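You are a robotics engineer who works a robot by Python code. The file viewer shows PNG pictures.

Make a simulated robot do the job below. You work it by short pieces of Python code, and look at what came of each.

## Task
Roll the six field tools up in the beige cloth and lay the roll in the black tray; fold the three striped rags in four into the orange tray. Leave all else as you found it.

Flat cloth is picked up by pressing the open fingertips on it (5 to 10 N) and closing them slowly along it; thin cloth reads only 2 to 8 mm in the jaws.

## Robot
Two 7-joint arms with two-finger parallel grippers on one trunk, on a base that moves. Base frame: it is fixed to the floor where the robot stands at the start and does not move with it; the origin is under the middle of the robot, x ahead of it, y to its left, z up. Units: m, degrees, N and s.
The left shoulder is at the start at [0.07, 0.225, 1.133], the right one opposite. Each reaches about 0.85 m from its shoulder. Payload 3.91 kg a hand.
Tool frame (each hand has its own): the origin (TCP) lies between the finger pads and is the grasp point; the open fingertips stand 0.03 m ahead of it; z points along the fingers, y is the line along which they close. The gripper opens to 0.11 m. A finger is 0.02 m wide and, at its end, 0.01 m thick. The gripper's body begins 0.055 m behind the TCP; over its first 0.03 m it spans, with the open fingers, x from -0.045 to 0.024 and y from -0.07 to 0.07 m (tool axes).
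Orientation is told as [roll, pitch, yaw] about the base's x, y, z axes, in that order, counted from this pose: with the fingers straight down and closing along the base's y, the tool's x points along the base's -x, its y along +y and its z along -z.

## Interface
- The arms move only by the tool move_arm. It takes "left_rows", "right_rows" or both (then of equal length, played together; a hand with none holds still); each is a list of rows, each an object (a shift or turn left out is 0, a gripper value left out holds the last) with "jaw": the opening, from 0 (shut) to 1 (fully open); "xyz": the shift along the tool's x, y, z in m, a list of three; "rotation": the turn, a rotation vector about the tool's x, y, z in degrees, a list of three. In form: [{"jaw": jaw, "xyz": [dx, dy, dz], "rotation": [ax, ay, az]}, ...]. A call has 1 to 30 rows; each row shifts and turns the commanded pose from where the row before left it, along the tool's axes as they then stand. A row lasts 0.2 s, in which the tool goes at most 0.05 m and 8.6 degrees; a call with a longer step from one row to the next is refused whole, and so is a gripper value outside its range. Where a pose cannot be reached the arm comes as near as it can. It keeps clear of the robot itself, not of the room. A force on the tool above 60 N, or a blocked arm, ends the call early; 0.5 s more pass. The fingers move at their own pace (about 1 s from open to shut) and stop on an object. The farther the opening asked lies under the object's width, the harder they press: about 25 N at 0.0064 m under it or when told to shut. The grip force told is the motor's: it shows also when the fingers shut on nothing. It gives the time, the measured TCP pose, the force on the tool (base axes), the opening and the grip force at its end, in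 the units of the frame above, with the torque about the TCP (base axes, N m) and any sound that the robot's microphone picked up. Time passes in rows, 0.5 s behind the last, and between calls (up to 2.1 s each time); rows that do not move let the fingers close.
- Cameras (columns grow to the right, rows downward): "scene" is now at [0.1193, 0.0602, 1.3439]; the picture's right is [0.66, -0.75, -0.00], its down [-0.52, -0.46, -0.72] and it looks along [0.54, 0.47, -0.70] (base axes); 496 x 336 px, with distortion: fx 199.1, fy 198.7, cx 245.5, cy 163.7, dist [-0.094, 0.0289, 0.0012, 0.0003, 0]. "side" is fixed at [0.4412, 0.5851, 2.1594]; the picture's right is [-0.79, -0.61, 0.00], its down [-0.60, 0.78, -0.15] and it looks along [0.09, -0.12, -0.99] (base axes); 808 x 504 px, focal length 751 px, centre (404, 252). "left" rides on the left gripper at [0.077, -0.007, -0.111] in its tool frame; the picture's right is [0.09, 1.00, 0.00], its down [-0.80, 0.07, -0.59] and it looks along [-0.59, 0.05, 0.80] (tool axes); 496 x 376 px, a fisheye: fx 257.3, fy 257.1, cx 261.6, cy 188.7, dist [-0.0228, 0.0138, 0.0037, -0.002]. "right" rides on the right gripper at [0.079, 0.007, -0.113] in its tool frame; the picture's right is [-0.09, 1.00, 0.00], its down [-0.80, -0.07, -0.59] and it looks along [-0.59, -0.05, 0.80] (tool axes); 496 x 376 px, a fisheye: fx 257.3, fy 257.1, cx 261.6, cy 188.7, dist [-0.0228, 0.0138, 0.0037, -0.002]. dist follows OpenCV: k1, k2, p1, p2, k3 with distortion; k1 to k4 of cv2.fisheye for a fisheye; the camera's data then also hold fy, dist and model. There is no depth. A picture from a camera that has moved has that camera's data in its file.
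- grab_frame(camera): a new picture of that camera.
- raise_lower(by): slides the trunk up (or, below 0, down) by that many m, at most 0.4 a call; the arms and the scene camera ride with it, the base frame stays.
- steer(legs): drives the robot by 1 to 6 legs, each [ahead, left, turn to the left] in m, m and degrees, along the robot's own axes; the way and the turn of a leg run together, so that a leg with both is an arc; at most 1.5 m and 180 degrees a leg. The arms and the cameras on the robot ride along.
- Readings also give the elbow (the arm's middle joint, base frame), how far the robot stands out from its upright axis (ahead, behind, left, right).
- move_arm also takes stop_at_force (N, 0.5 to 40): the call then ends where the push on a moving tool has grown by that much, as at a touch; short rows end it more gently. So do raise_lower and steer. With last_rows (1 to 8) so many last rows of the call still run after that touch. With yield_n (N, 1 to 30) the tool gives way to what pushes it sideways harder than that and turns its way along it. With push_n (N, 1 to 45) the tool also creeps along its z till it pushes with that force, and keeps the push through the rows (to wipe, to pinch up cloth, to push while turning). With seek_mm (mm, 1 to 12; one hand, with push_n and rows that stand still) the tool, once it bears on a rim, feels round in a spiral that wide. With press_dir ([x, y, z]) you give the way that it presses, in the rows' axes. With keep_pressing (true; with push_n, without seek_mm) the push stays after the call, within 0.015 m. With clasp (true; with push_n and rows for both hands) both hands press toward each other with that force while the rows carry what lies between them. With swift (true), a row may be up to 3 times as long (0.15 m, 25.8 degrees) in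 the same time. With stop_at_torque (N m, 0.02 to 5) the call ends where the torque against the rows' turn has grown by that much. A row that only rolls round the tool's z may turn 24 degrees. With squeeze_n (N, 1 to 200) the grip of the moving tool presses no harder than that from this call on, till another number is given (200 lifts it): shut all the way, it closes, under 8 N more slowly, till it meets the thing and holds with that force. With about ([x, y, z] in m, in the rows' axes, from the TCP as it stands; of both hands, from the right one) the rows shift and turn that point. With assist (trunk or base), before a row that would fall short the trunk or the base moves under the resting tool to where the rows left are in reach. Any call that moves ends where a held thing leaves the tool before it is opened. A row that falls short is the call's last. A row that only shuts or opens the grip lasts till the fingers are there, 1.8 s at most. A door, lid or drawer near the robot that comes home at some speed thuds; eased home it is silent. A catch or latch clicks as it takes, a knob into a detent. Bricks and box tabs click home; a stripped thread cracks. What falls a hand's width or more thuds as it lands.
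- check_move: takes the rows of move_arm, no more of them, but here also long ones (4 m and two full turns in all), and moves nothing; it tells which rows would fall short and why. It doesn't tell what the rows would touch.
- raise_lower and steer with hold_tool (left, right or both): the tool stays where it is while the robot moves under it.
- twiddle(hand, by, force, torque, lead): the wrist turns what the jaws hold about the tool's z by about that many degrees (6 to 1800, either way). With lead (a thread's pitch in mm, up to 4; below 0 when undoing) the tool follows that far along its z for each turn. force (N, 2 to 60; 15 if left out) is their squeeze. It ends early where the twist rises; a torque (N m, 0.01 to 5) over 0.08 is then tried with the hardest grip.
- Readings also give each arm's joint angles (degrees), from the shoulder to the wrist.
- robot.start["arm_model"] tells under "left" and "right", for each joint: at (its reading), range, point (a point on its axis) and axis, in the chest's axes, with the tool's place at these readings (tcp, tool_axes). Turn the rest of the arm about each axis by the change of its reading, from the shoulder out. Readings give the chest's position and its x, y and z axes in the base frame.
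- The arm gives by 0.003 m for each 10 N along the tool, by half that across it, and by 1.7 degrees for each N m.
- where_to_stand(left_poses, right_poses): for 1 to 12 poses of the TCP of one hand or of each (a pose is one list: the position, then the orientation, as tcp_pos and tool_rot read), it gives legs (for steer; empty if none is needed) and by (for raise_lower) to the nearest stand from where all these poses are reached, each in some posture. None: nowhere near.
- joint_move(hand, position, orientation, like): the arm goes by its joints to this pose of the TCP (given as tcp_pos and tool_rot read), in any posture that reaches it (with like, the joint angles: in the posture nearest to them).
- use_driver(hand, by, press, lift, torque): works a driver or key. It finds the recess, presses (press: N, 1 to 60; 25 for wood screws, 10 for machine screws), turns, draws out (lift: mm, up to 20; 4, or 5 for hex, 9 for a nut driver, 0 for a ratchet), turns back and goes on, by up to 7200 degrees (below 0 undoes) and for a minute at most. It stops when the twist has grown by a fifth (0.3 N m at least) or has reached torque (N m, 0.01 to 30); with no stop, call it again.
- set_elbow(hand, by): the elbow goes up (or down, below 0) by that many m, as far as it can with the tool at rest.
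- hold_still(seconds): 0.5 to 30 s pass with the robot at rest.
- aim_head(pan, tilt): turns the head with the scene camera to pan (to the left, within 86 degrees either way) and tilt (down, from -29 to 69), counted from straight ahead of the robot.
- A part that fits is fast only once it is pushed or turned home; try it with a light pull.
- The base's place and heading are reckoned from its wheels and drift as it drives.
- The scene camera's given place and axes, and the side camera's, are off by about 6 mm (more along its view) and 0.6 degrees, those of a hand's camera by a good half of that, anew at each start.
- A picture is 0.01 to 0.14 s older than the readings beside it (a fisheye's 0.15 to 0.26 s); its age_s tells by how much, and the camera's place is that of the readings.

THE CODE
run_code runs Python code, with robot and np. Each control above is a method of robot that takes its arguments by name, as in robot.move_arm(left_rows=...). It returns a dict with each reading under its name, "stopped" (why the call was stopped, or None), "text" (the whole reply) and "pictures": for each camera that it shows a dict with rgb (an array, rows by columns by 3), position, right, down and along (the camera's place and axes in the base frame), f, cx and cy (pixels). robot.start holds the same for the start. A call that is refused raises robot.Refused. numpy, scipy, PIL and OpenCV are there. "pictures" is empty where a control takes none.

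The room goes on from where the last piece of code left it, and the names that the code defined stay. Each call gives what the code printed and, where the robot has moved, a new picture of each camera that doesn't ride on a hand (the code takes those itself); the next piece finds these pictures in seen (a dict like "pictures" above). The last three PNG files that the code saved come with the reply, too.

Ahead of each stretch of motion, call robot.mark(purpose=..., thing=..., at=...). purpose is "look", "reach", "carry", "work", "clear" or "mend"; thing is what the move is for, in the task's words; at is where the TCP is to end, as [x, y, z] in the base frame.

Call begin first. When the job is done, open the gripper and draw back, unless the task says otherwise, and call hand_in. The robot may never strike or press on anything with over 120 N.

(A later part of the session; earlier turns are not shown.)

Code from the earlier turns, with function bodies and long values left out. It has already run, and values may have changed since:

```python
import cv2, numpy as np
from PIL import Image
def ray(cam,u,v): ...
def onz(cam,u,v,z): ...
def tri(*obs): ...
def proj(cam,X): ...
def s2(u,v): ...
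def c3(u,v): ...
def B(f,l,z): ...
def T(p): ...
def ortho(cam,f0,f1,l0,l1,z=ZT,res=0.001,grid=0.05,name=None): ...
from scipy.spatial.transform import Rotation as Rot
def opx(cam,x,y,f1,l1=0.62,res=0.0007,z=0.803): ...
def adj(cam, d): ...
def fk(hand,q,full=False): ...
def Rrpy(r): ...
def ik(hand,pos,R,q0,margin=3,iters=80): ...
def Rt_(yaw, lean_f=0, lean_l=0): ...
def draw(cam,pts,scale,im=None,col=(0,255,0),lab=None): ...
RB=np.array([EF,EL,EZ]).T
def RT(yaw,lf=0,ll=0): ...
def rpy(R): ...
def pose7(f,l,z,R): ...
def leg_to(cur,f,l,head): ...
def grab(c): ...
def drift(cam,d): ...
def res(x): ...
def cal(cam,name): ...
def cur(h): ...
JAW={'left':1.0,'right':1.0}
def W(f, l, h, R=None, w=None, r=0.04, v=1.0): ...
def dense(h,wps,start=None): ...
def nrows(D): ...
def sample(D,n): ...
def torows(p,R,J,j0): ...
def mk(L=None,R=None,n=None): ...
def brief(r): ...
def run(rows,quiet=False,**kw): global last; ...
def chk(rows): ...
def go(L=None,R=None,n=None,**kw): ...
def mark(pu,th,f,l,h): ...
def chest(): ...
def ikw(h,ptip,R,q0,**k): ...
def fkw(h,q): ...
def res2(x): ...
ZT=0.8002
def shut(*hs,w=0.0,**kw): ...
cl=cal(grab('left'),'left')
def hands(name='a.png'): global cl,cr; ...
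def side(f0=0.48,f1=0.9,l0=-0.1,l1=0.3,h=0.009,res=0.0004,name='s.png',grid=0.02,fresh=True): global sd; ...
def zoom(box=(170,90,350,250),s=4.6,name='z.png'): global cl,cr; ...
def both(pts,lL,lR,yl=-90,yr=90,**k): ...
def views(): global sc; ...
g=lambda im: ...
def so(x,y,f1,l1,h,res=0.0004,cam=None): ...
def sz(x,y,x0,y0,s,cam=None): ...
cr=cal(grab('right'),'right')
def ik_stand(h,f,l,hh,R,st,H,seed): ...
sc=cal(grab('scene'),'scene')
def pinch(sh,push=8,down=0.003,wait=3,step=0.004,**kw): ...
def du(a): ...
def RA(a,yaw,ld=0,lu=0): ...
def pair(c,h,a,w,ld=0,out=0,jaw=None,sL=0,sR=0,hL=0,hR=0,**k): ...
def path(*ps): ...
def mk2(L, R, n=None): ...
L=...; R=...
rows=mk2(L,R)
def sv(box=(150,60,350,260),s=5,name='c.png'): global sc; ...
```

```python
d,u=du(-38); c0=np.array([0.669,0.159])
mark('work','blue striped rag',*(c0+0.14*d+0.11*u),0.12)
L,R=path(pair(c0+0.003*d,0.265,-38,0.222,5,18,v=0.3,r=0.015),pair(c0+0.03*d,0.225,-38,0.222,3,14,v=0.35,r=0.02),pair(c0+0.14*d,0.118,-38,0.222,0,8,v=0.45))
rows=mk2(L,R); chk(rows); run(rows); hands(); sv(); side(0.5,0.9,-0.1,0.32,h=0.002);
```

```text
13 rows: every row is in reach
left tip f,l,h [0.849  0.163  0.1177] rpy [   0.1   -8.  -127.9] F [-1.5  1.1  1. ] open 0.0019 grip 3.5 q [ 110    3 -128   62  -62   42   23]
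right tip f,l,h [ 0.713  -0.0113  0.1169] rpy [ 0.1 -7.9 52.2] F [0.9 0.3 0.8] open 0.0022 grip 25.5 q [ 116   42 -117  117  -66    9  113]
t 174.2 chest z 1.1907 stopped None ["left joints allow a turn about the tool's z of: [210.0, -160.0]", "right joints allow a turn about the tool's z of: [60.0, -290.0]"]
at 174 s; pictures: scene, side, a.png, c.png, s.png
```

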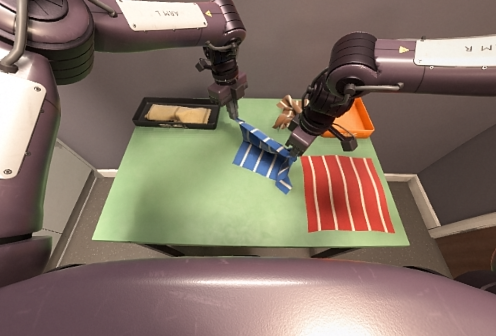

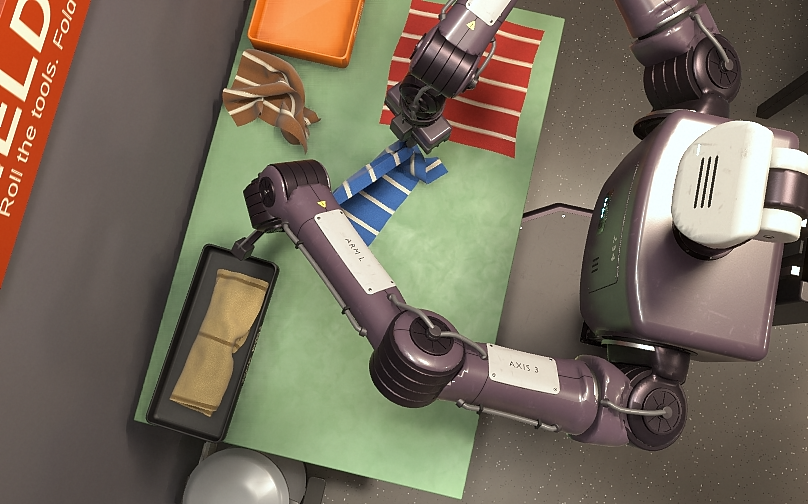

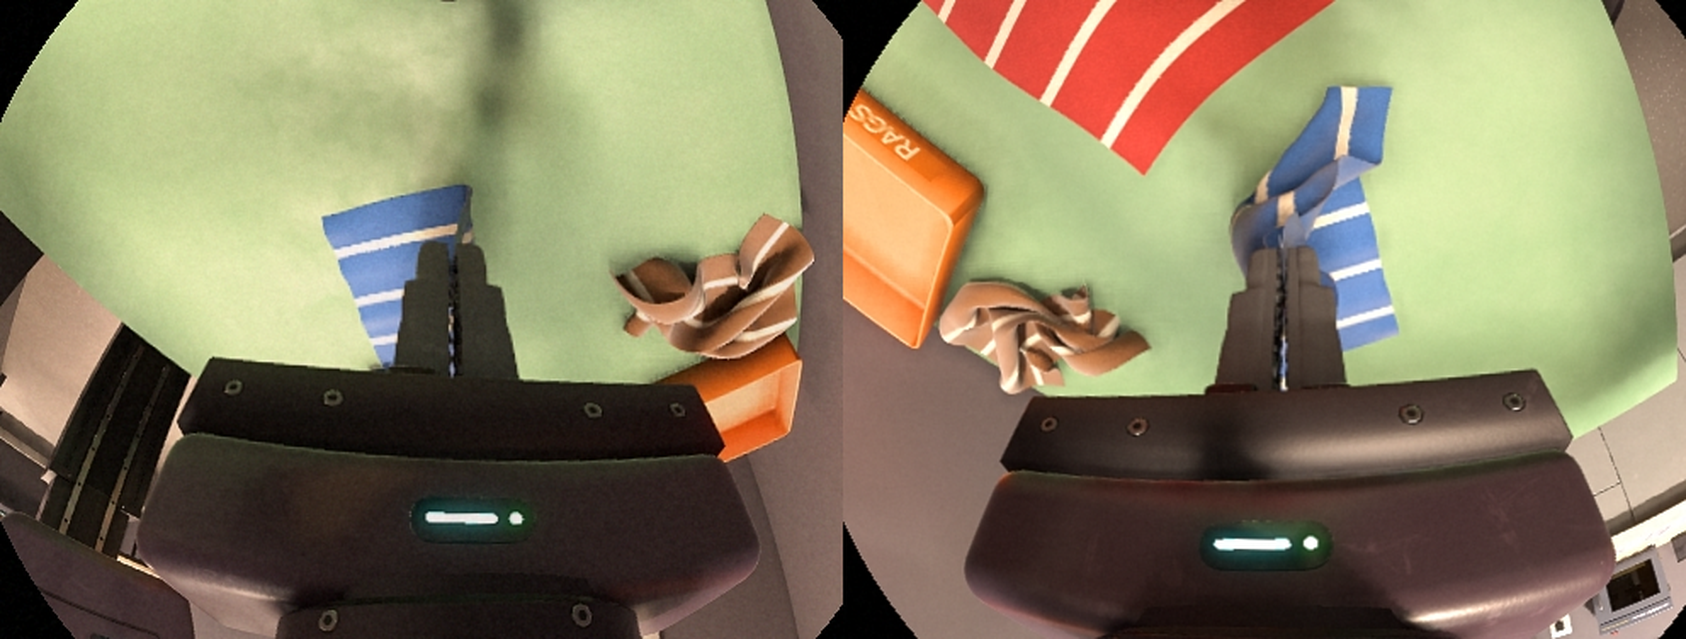

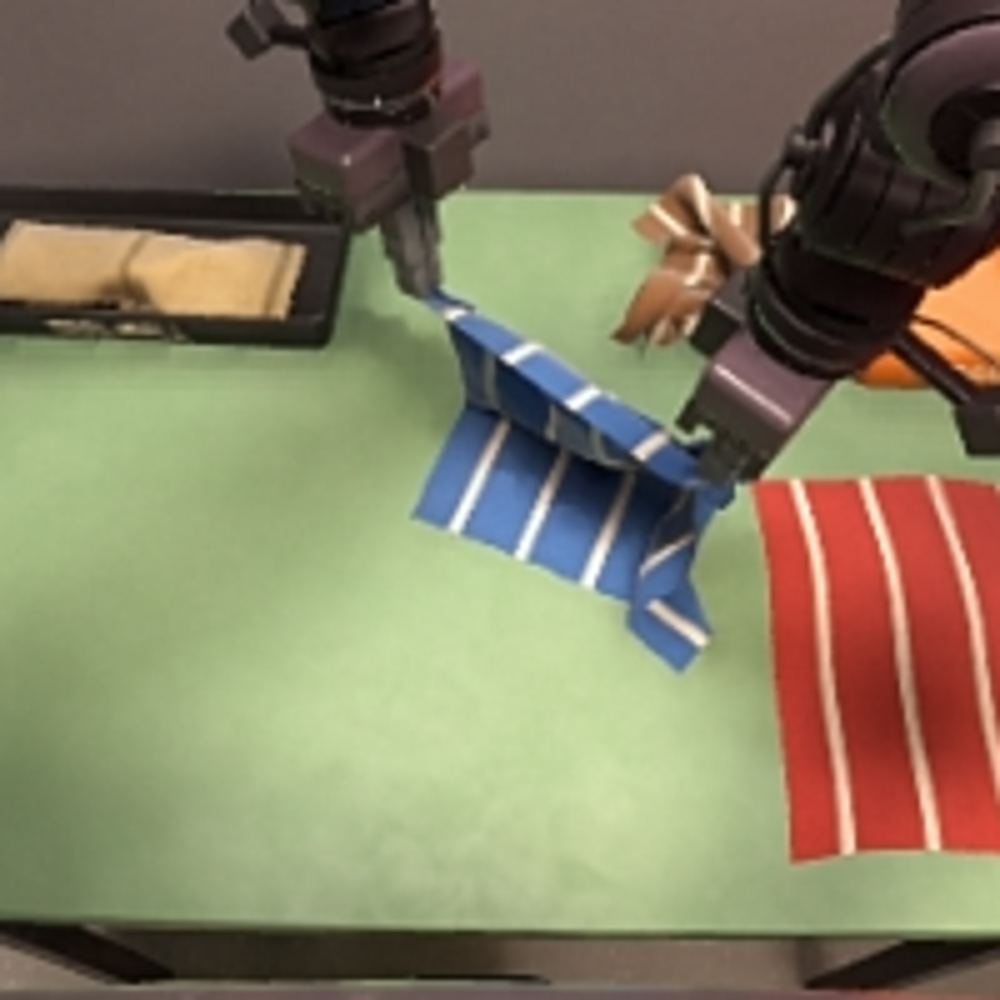

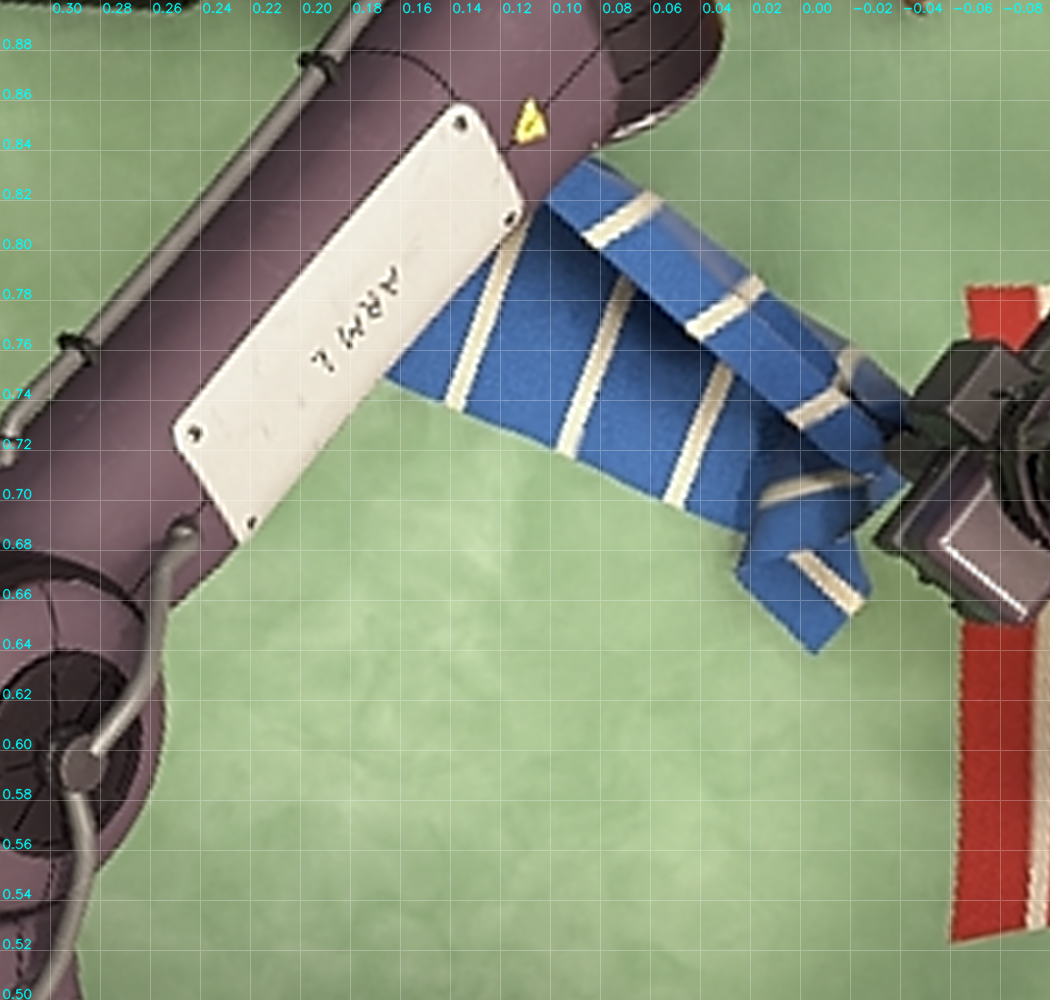

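```python
c0=np.array([0.695,0.135])
mark('mend','blue striped rag',*(c0+0.11*u),0.265)
for out in (0,5):
    L,R=path(pair(c0+0.06*d,0.2,-38,0.222,0,4,hR=-0.025,v=0.6,r=0.05),pair(c0,0.268,-38,0.222,0,out,hR=-0.04,v=0.6))
    rows=mk2(L,R); r=chk(rows)
    if 'every row' in r['text']: break
run(rows); hands(); sv(); zoom((190,10,330,200),5.5)
```

```text
9 rows: every row is in reach
left tip f,l,h [0.762  0.2215 0.2684] rpy [  -0.1    0.2 -127.8] F [-0.5 -0.6  0.1] open 0.0019 grip 4.0 q [ 137   18 -123   92  -73   43   29]
right tip f,l,h [0.6256 0.047  0.2291] rpy [ 0.2 -0.1 51.9] F [ 0.8  2.  -0.9] open 0.0022 grip 25.3 q [ 136   29 -110  125  -70   35  135]
t 177.2 chest z 1.1896 stopped None ["left joints allow a turn about the tool's z of: [210.0, -140.0]", "right joints allow a turn about the tool's z of: [40.0, -320.0]"]
at 179 s; pictures: scene, side, a.png, c.png, z.png
```

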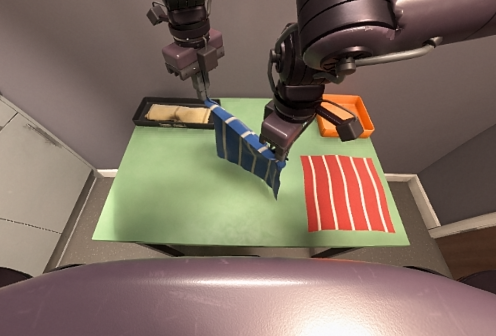

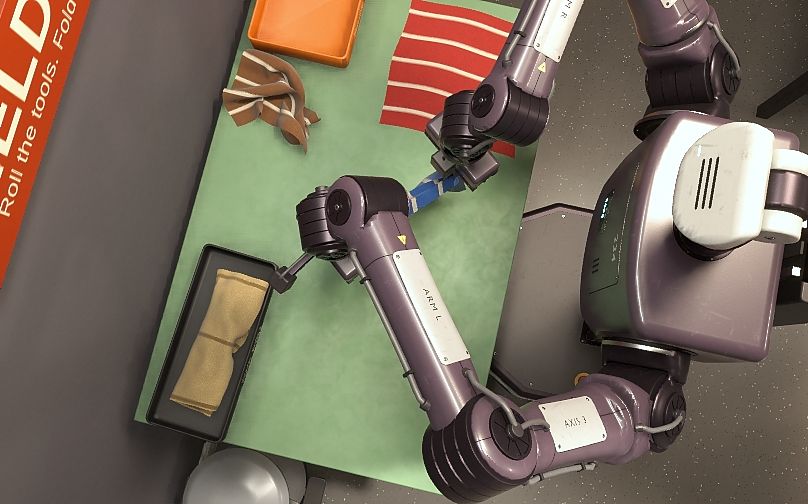

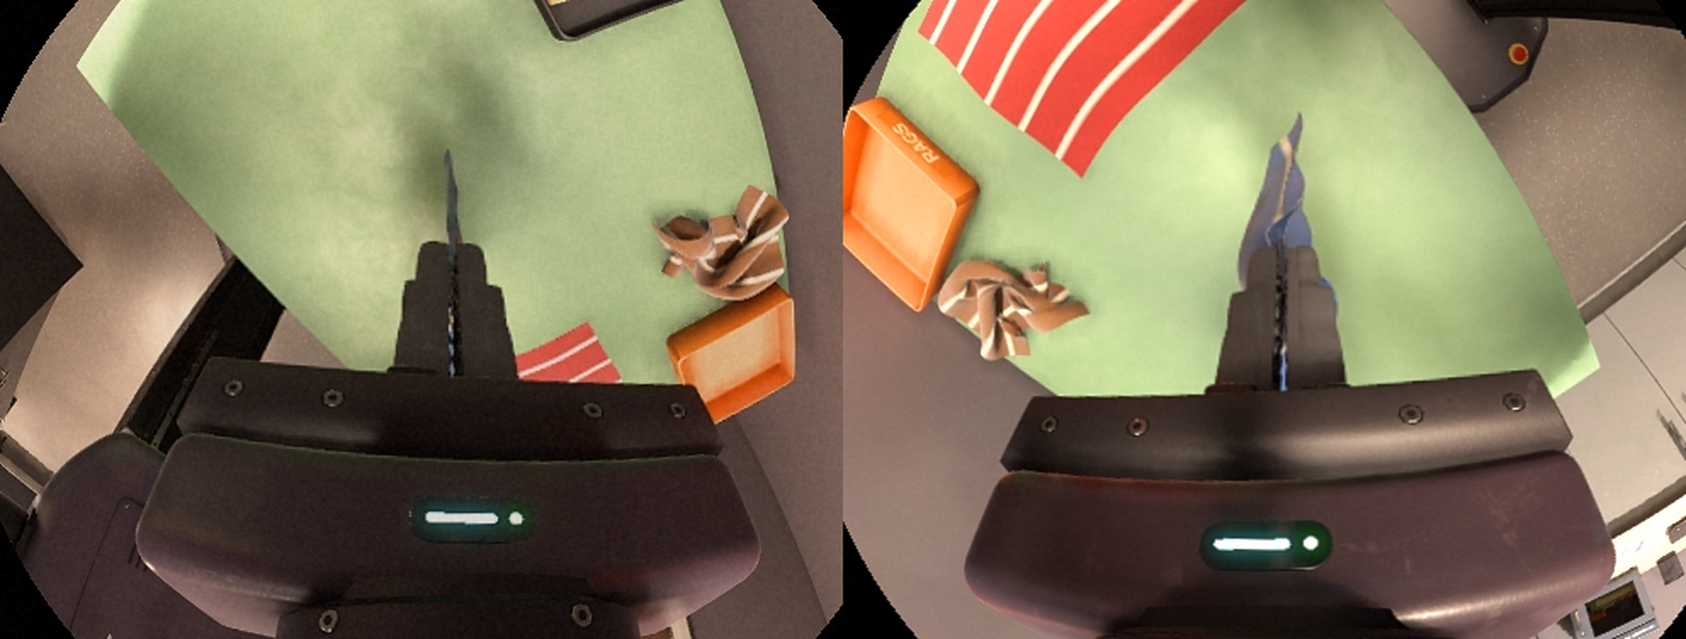

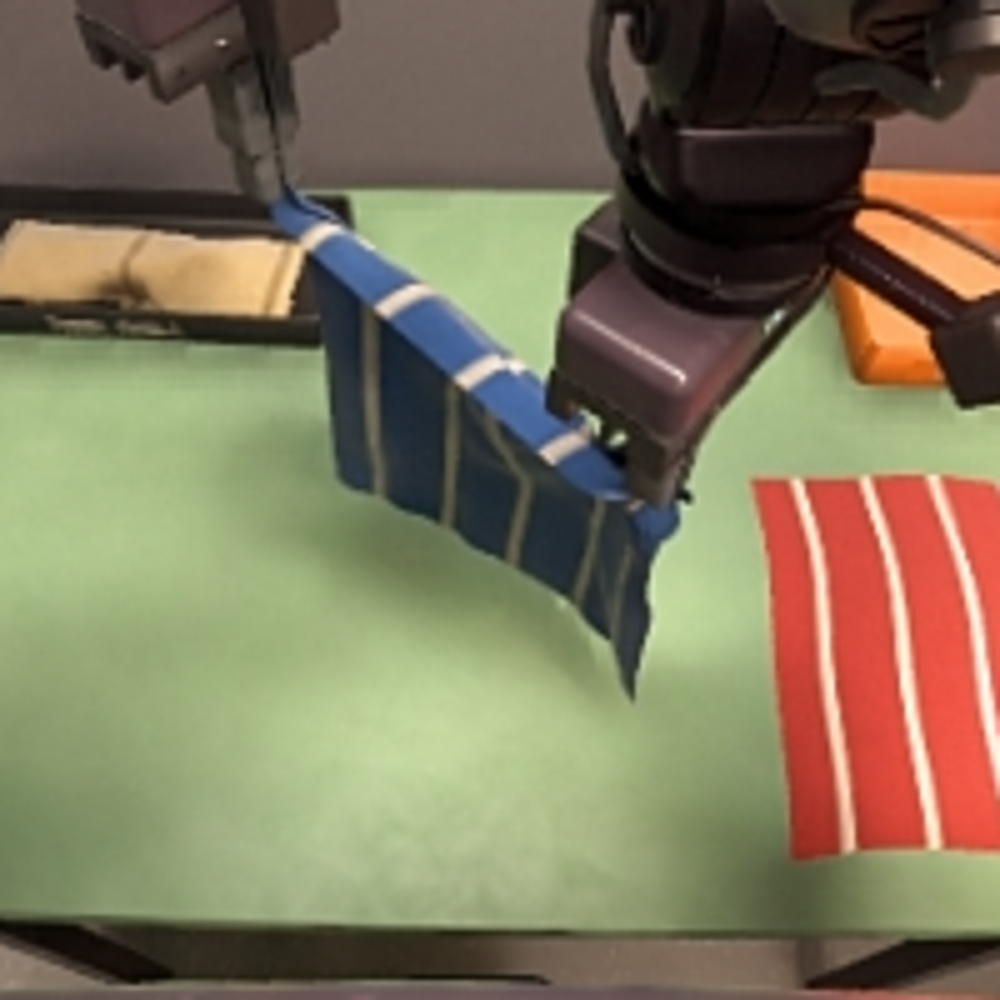

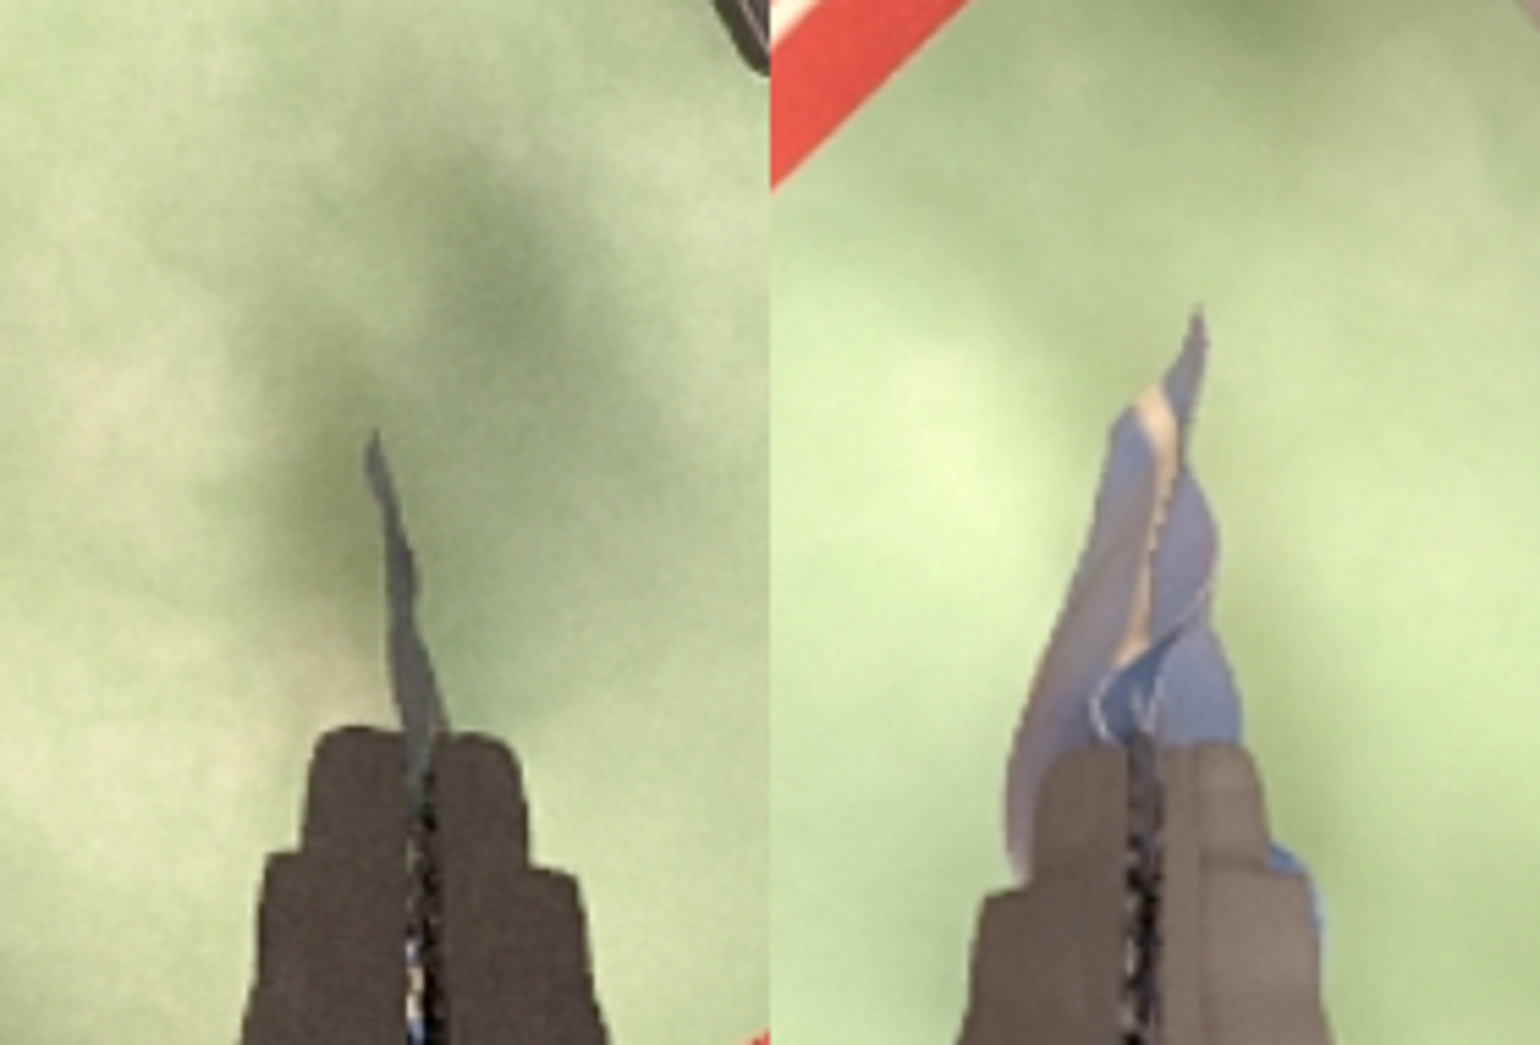

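```python
def zz(cam,x,y,x0,y0,s): return (cam,x0+(x+.5)/s-.5,y0+(y+.5)/s-.5)
for n,a,b in [('left bottom',zz(sc,343,484,150,60,5),zz(cl,375,430,190,10,5.5)),('right bottom',zz(sc,633,700,150,60,5),zz(cr,1198-770,305,190,10,5.5))]:
    p,e=tri(a,b); t=T(p)-[0,0,ZT]; print(n,t,np.round(e,4),'d,u',(t[:2]-c0)@d,(t[:2]-c0)@u)
```

```text
left bottom [0.7484 0.2135 0.0371] [0.0024 0.0024] d,u -0.0062885370128673975 0.09475325178802364
right bottom [0.5992 0.0319 0.0494] [0.0017 0.0017] d,u -0.011996999441588196 -0.1402455752052408
at 179 s; pictures: none, as the robot has not moved
```

```python
mark('work','blue striped rag',*(c0+0.15*d+0.11*u),0.10)
L,R=path(pair(c0+0.004*d,0.24,-38,0.222,0,0,hR=-0.048,v=0.3,r=0.015),pair(c0+0.035*d,0.208,-38,0.222,0,0,hR=-0.05,v=0.35,r=0.02),pair(c0+0.155*d,0.098,-38,0.222,0,0,hR=-0.05,v=0.4))
rows=mk2(L,R); chk(rows); run(rows); hands(); sv(); side(0.5,0.9,-0.1,0.32,h=0.002);
```

```text
16 rows: every row is in reach
left tip f,l,h [0.8861 0.125  0.0984] rpy [   0.    -0.3 -128.3] F [-2.5  0.   0.4] open 0.0019 grip 4.1 q [ 104  -13 -134   41  -66   44   18]
right tip f,l,h [ 0.7486 -0.0495  0.0473] rpy [-0.1  0.2 52. ] F [ 0.7  3.5 -0.8] open 0.0022 grip 24.9 q [ 111   33 -128  102  -62   12  105]
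t 182.6 chest z 1.1902 stopped None ["left joints allow a turn about the tool's z of: [200.0, -170.0]", "right joints allow a turn about the tool's z of: [70.0, -280.0]"]
at 183 s; pictures: scene, side, a.png, c.png, s.png
```

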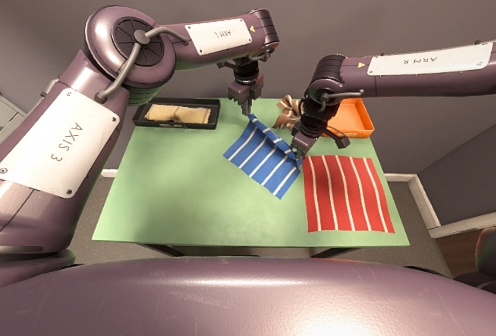

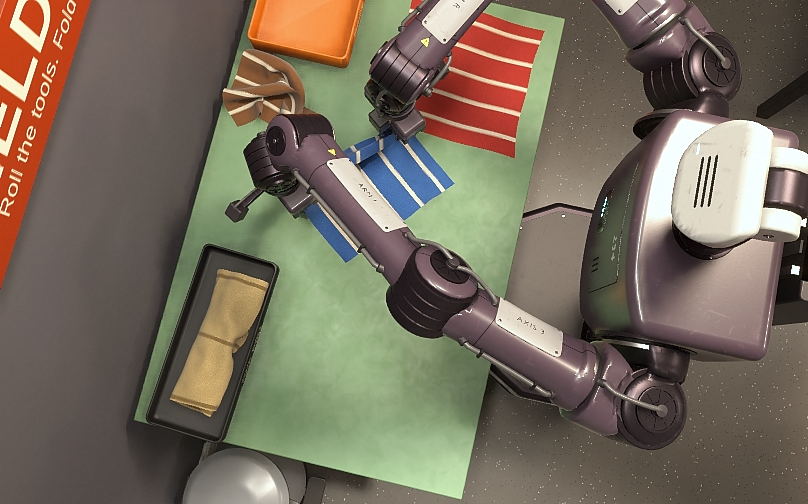

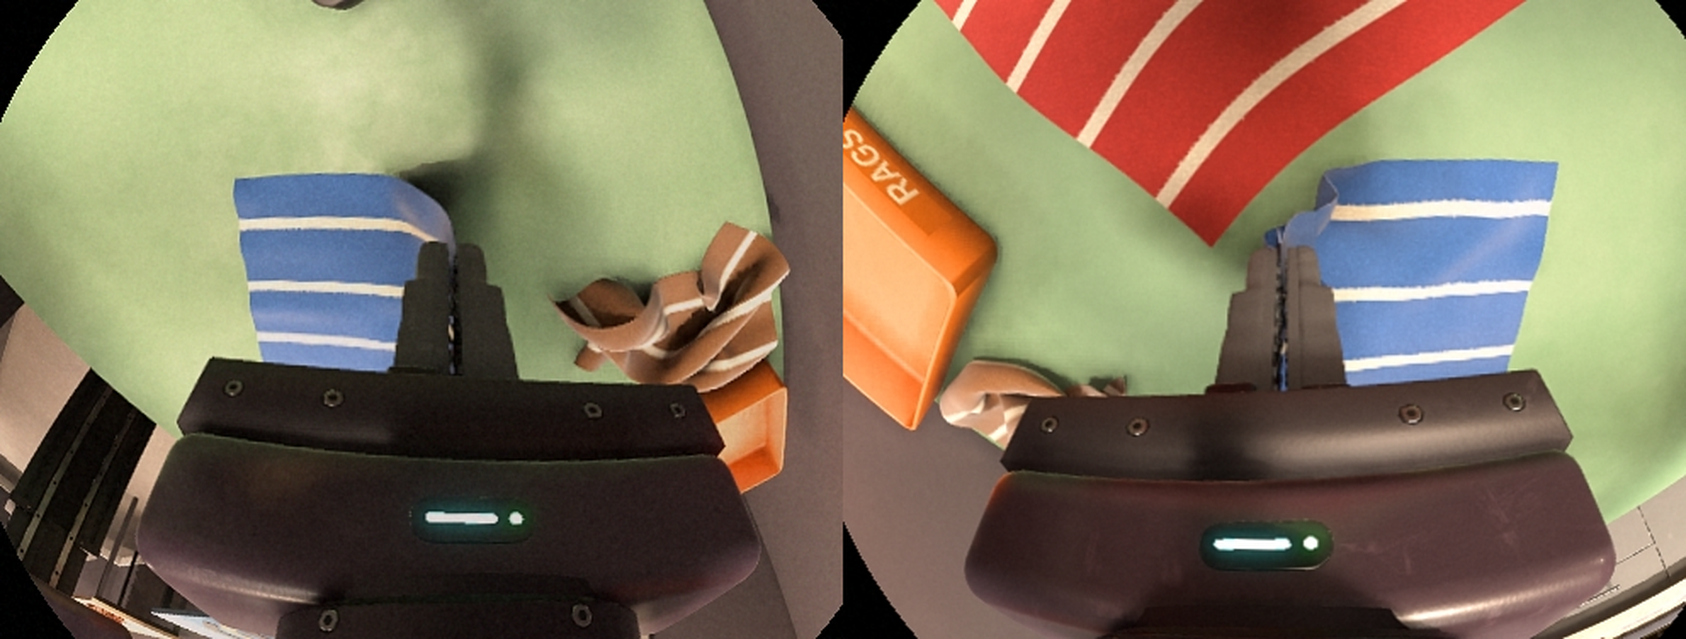

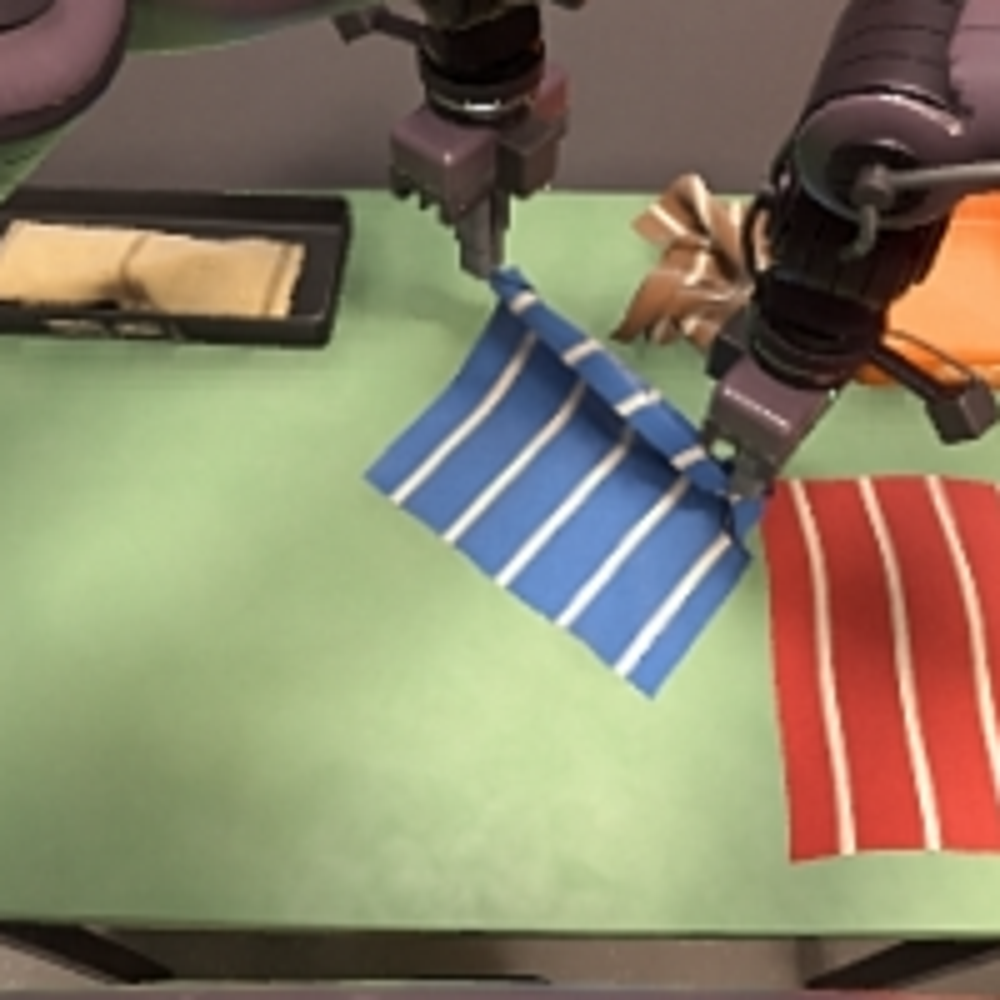

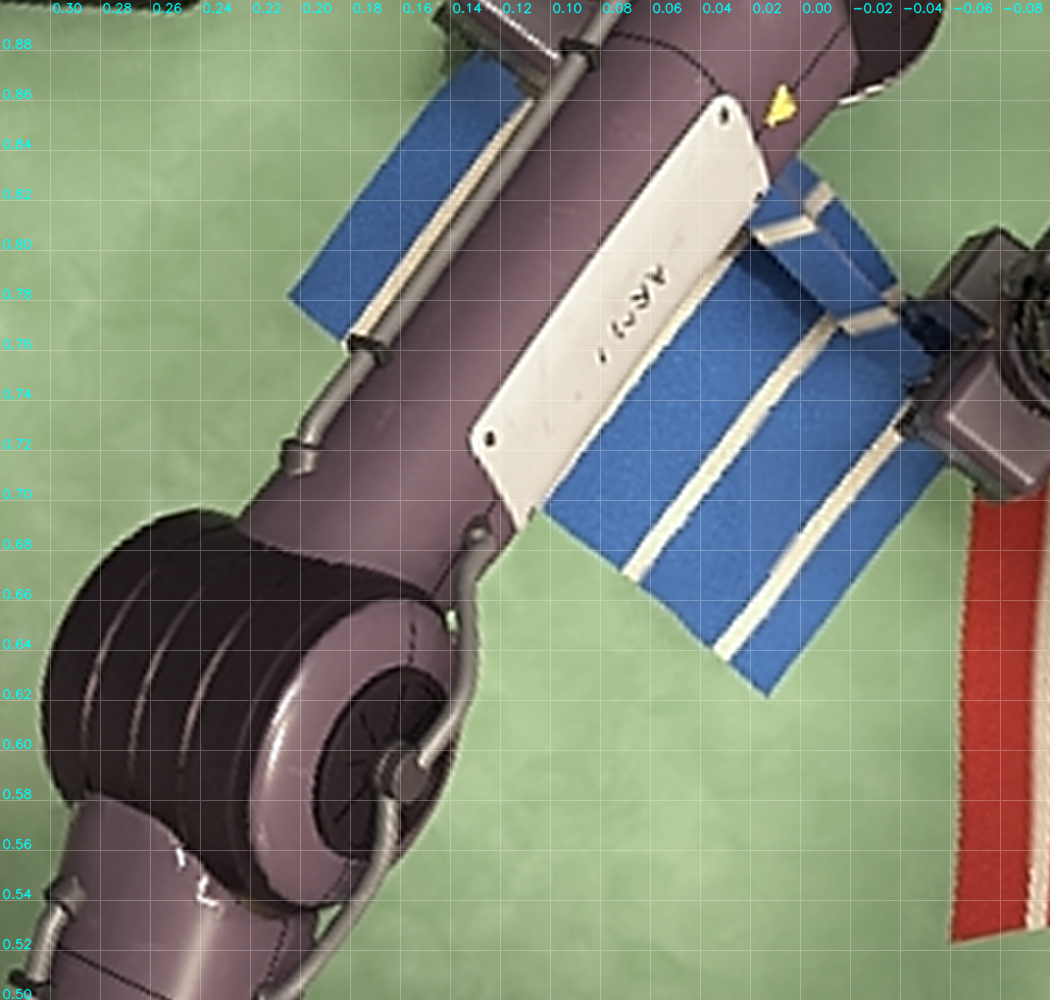

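```python
d,u=du(-40); E=np.array([0.7015,0.1085])
uL=(T(cur('left')[0])[:2]-E)@u; uR=(T(cur('right')[0])[:2]-E)@u; print(uL,uR)
def WA(E,a,s,t,h,yaw,ld=0,lu=0,jaw=None,**k):
    d,u=du(a); p=np.array(E)+s*d+t*u; return W(p[0],p[1],h,RA(a,yaw,ld,lu),jaw,**k)
mark('work','blue striped rag',*(E+0.018*d+uL*u),0.014)
L=[WA(E,-40,s,uL,h,-90,ld,v=0.4,r=0.03) for s,h,ld in((0.08,0.086,8),(0.038,0.048,17),(0.018,0.014,25))]
R=[WA(E,-40,s,uR,h,90,ld,v=0.4,r=0.03) for s,h,ld in((0.102,0.05,8),(0.074,0.032,17),(0.058,0.013,25))]
rows=mk2(L,R); chk(rows); run(rows); hands(); sv(); side(0.54,0.92,-0.1,0.3,h=0.005);
```

```text
0.1313301573218486 -0.09080196464082359
11 rows: every row is in reach
left tip f,l,h [0.7996 0.1991 0.0135] rpy [  25.     0.2 -129.7] F [-0.5 -0.6  2. ] open 0.0019 grip 3.1 q [ 101   33 -125  103  -37   -9   25]
right tip f,l,h [0.688  0.0026 0.0131] rpy [-25.    0.2  49.8] F [-0.2  2.5  0.2] open 0.0022 grip 25.3 q [ 105   10 -127  115  -74  -16  144]
t 186.0 chest z 1.1899 stopped None ["left joints allow a turn about the tool's z of: [210.0, -160.0]", "right joints allow a turn about the tool's z of: [30.0, -320.0]"]
at 186 s; pictures: scene, side, a.png, c.png, s.png
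```

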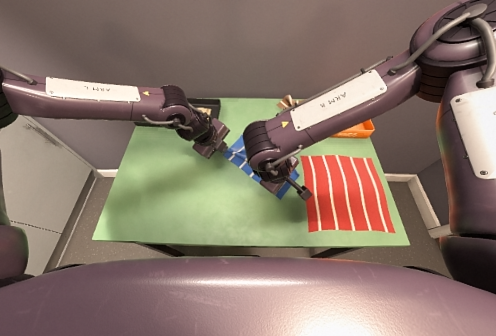

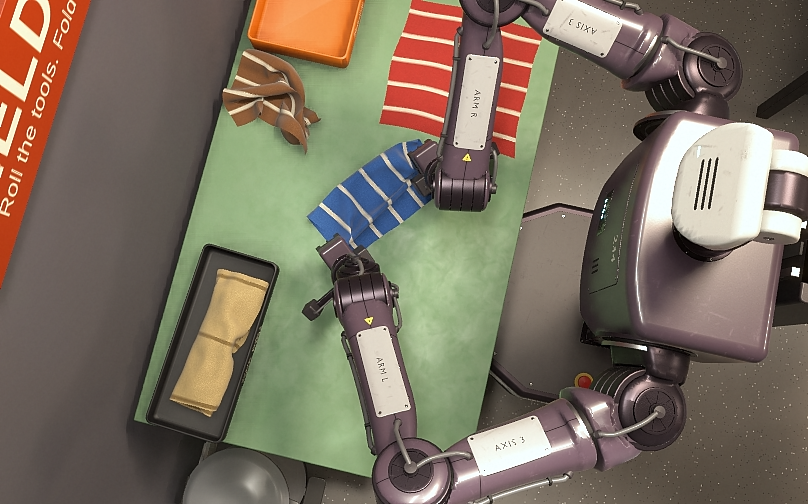

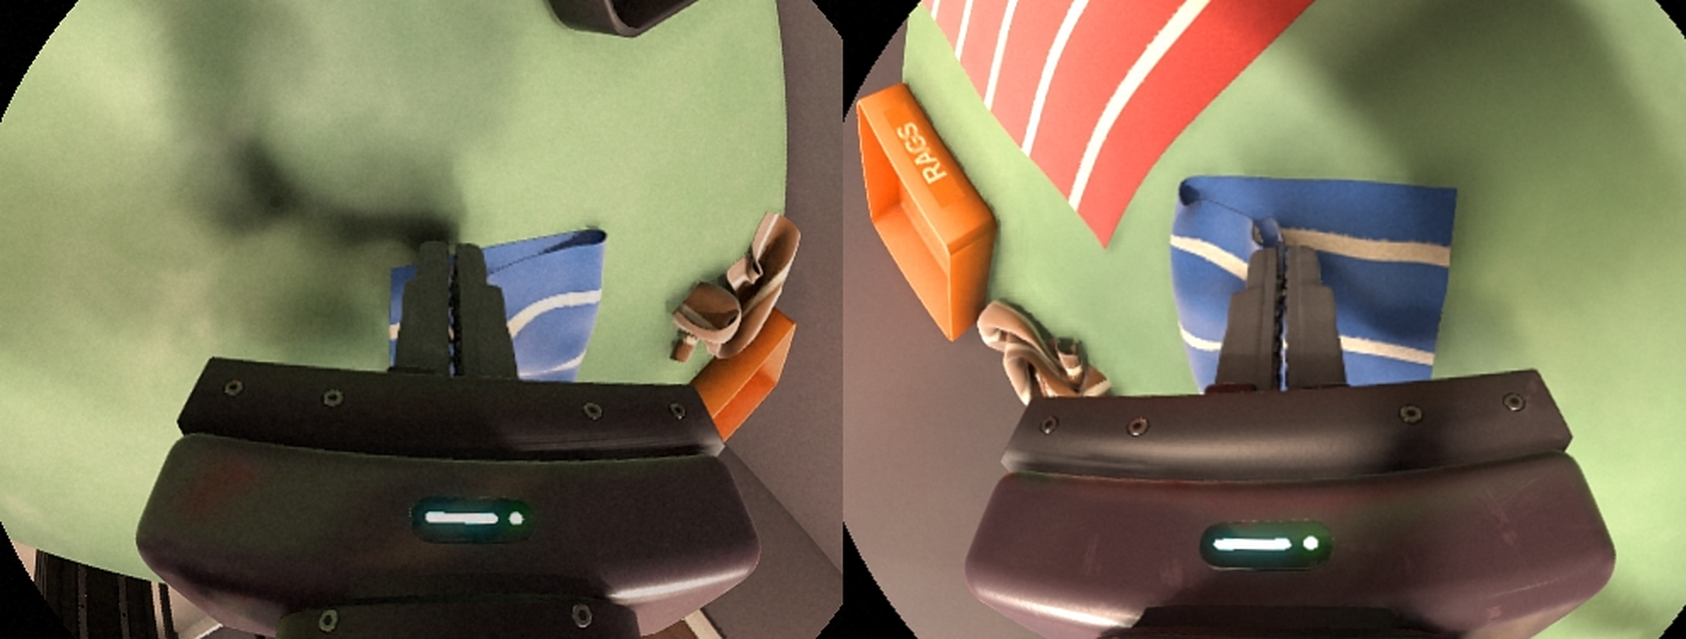

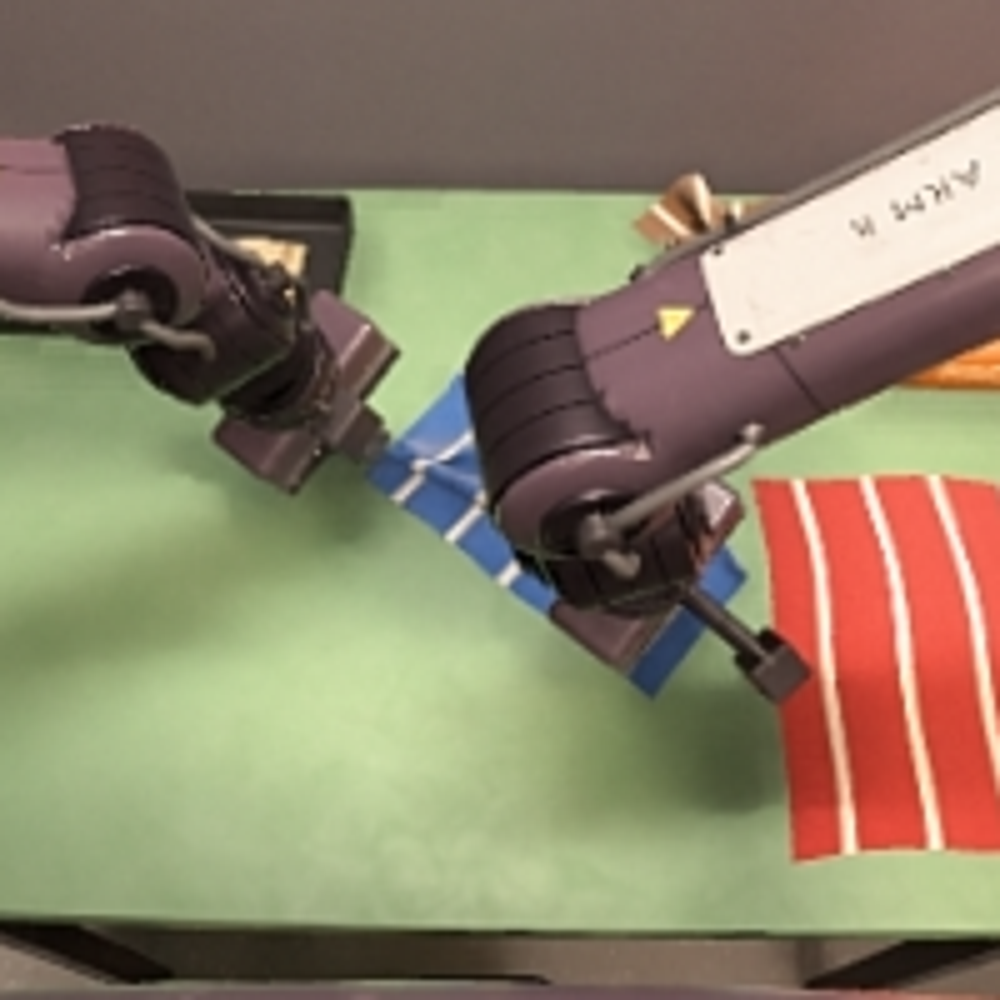

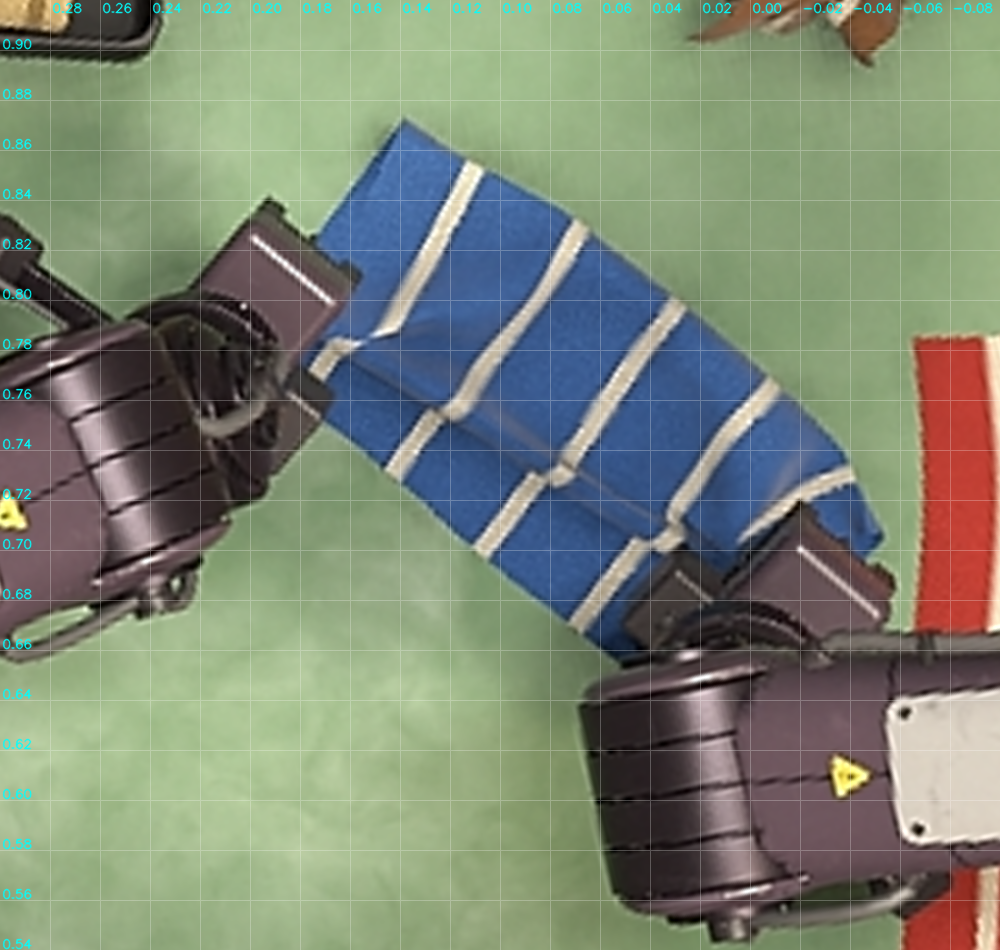

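```python
mark('clear','blue striped rag',*(E+0.0*d+(uL+0.03)*u),0.09)
shut('left','right',w=0.024,quiet=True)
L=[WA(E,-40,-0.012,uL,0.02,-90,22,v=0.5,r=0.015),WA(E,-40,0.0,uL+0.05,0.09,-70,0,0,0.04)]
R=[WA(E,-40,0.02,uR,0.02,90,22,v=0.5,r=0.015),WA(E,-40,0.05,uR-0.09,0.09,120,0,0,0.04)]
rows=mk2(L,R); chk(rows); run(rows); hands(); sv(); side(0.54,0.92,-0.1,0.3,h=0.005);
```

```text
8 rows: every row is in reach
left tip f,l,h [0.818  0.2479 0.0893] rpy [   0.1    0.3 -110. ] F [-1.7 -0.4  1.4] open 0.04 grip 0.1 q [ 108   20 -120   81  -69   20   39]
right tip f,l,h [ 0.6233 -0.0628  0.0902] rpy [-0.3 -0.3 80.2] F [-0.6  2.6 -0.3] open 0.0403 grip 0.0 q [ 123   47 -128  133  -66    7   91]
t 194.2 chest z 1.1908 stopped None ["left joints allow a turn about the tool's z of: [220.0, -140.0]", "right joints allow a turn about the tool's z of: [80.0, -260.0]"]
at 194 s; pictures: scene, side, a.png, c.png, s.png
```

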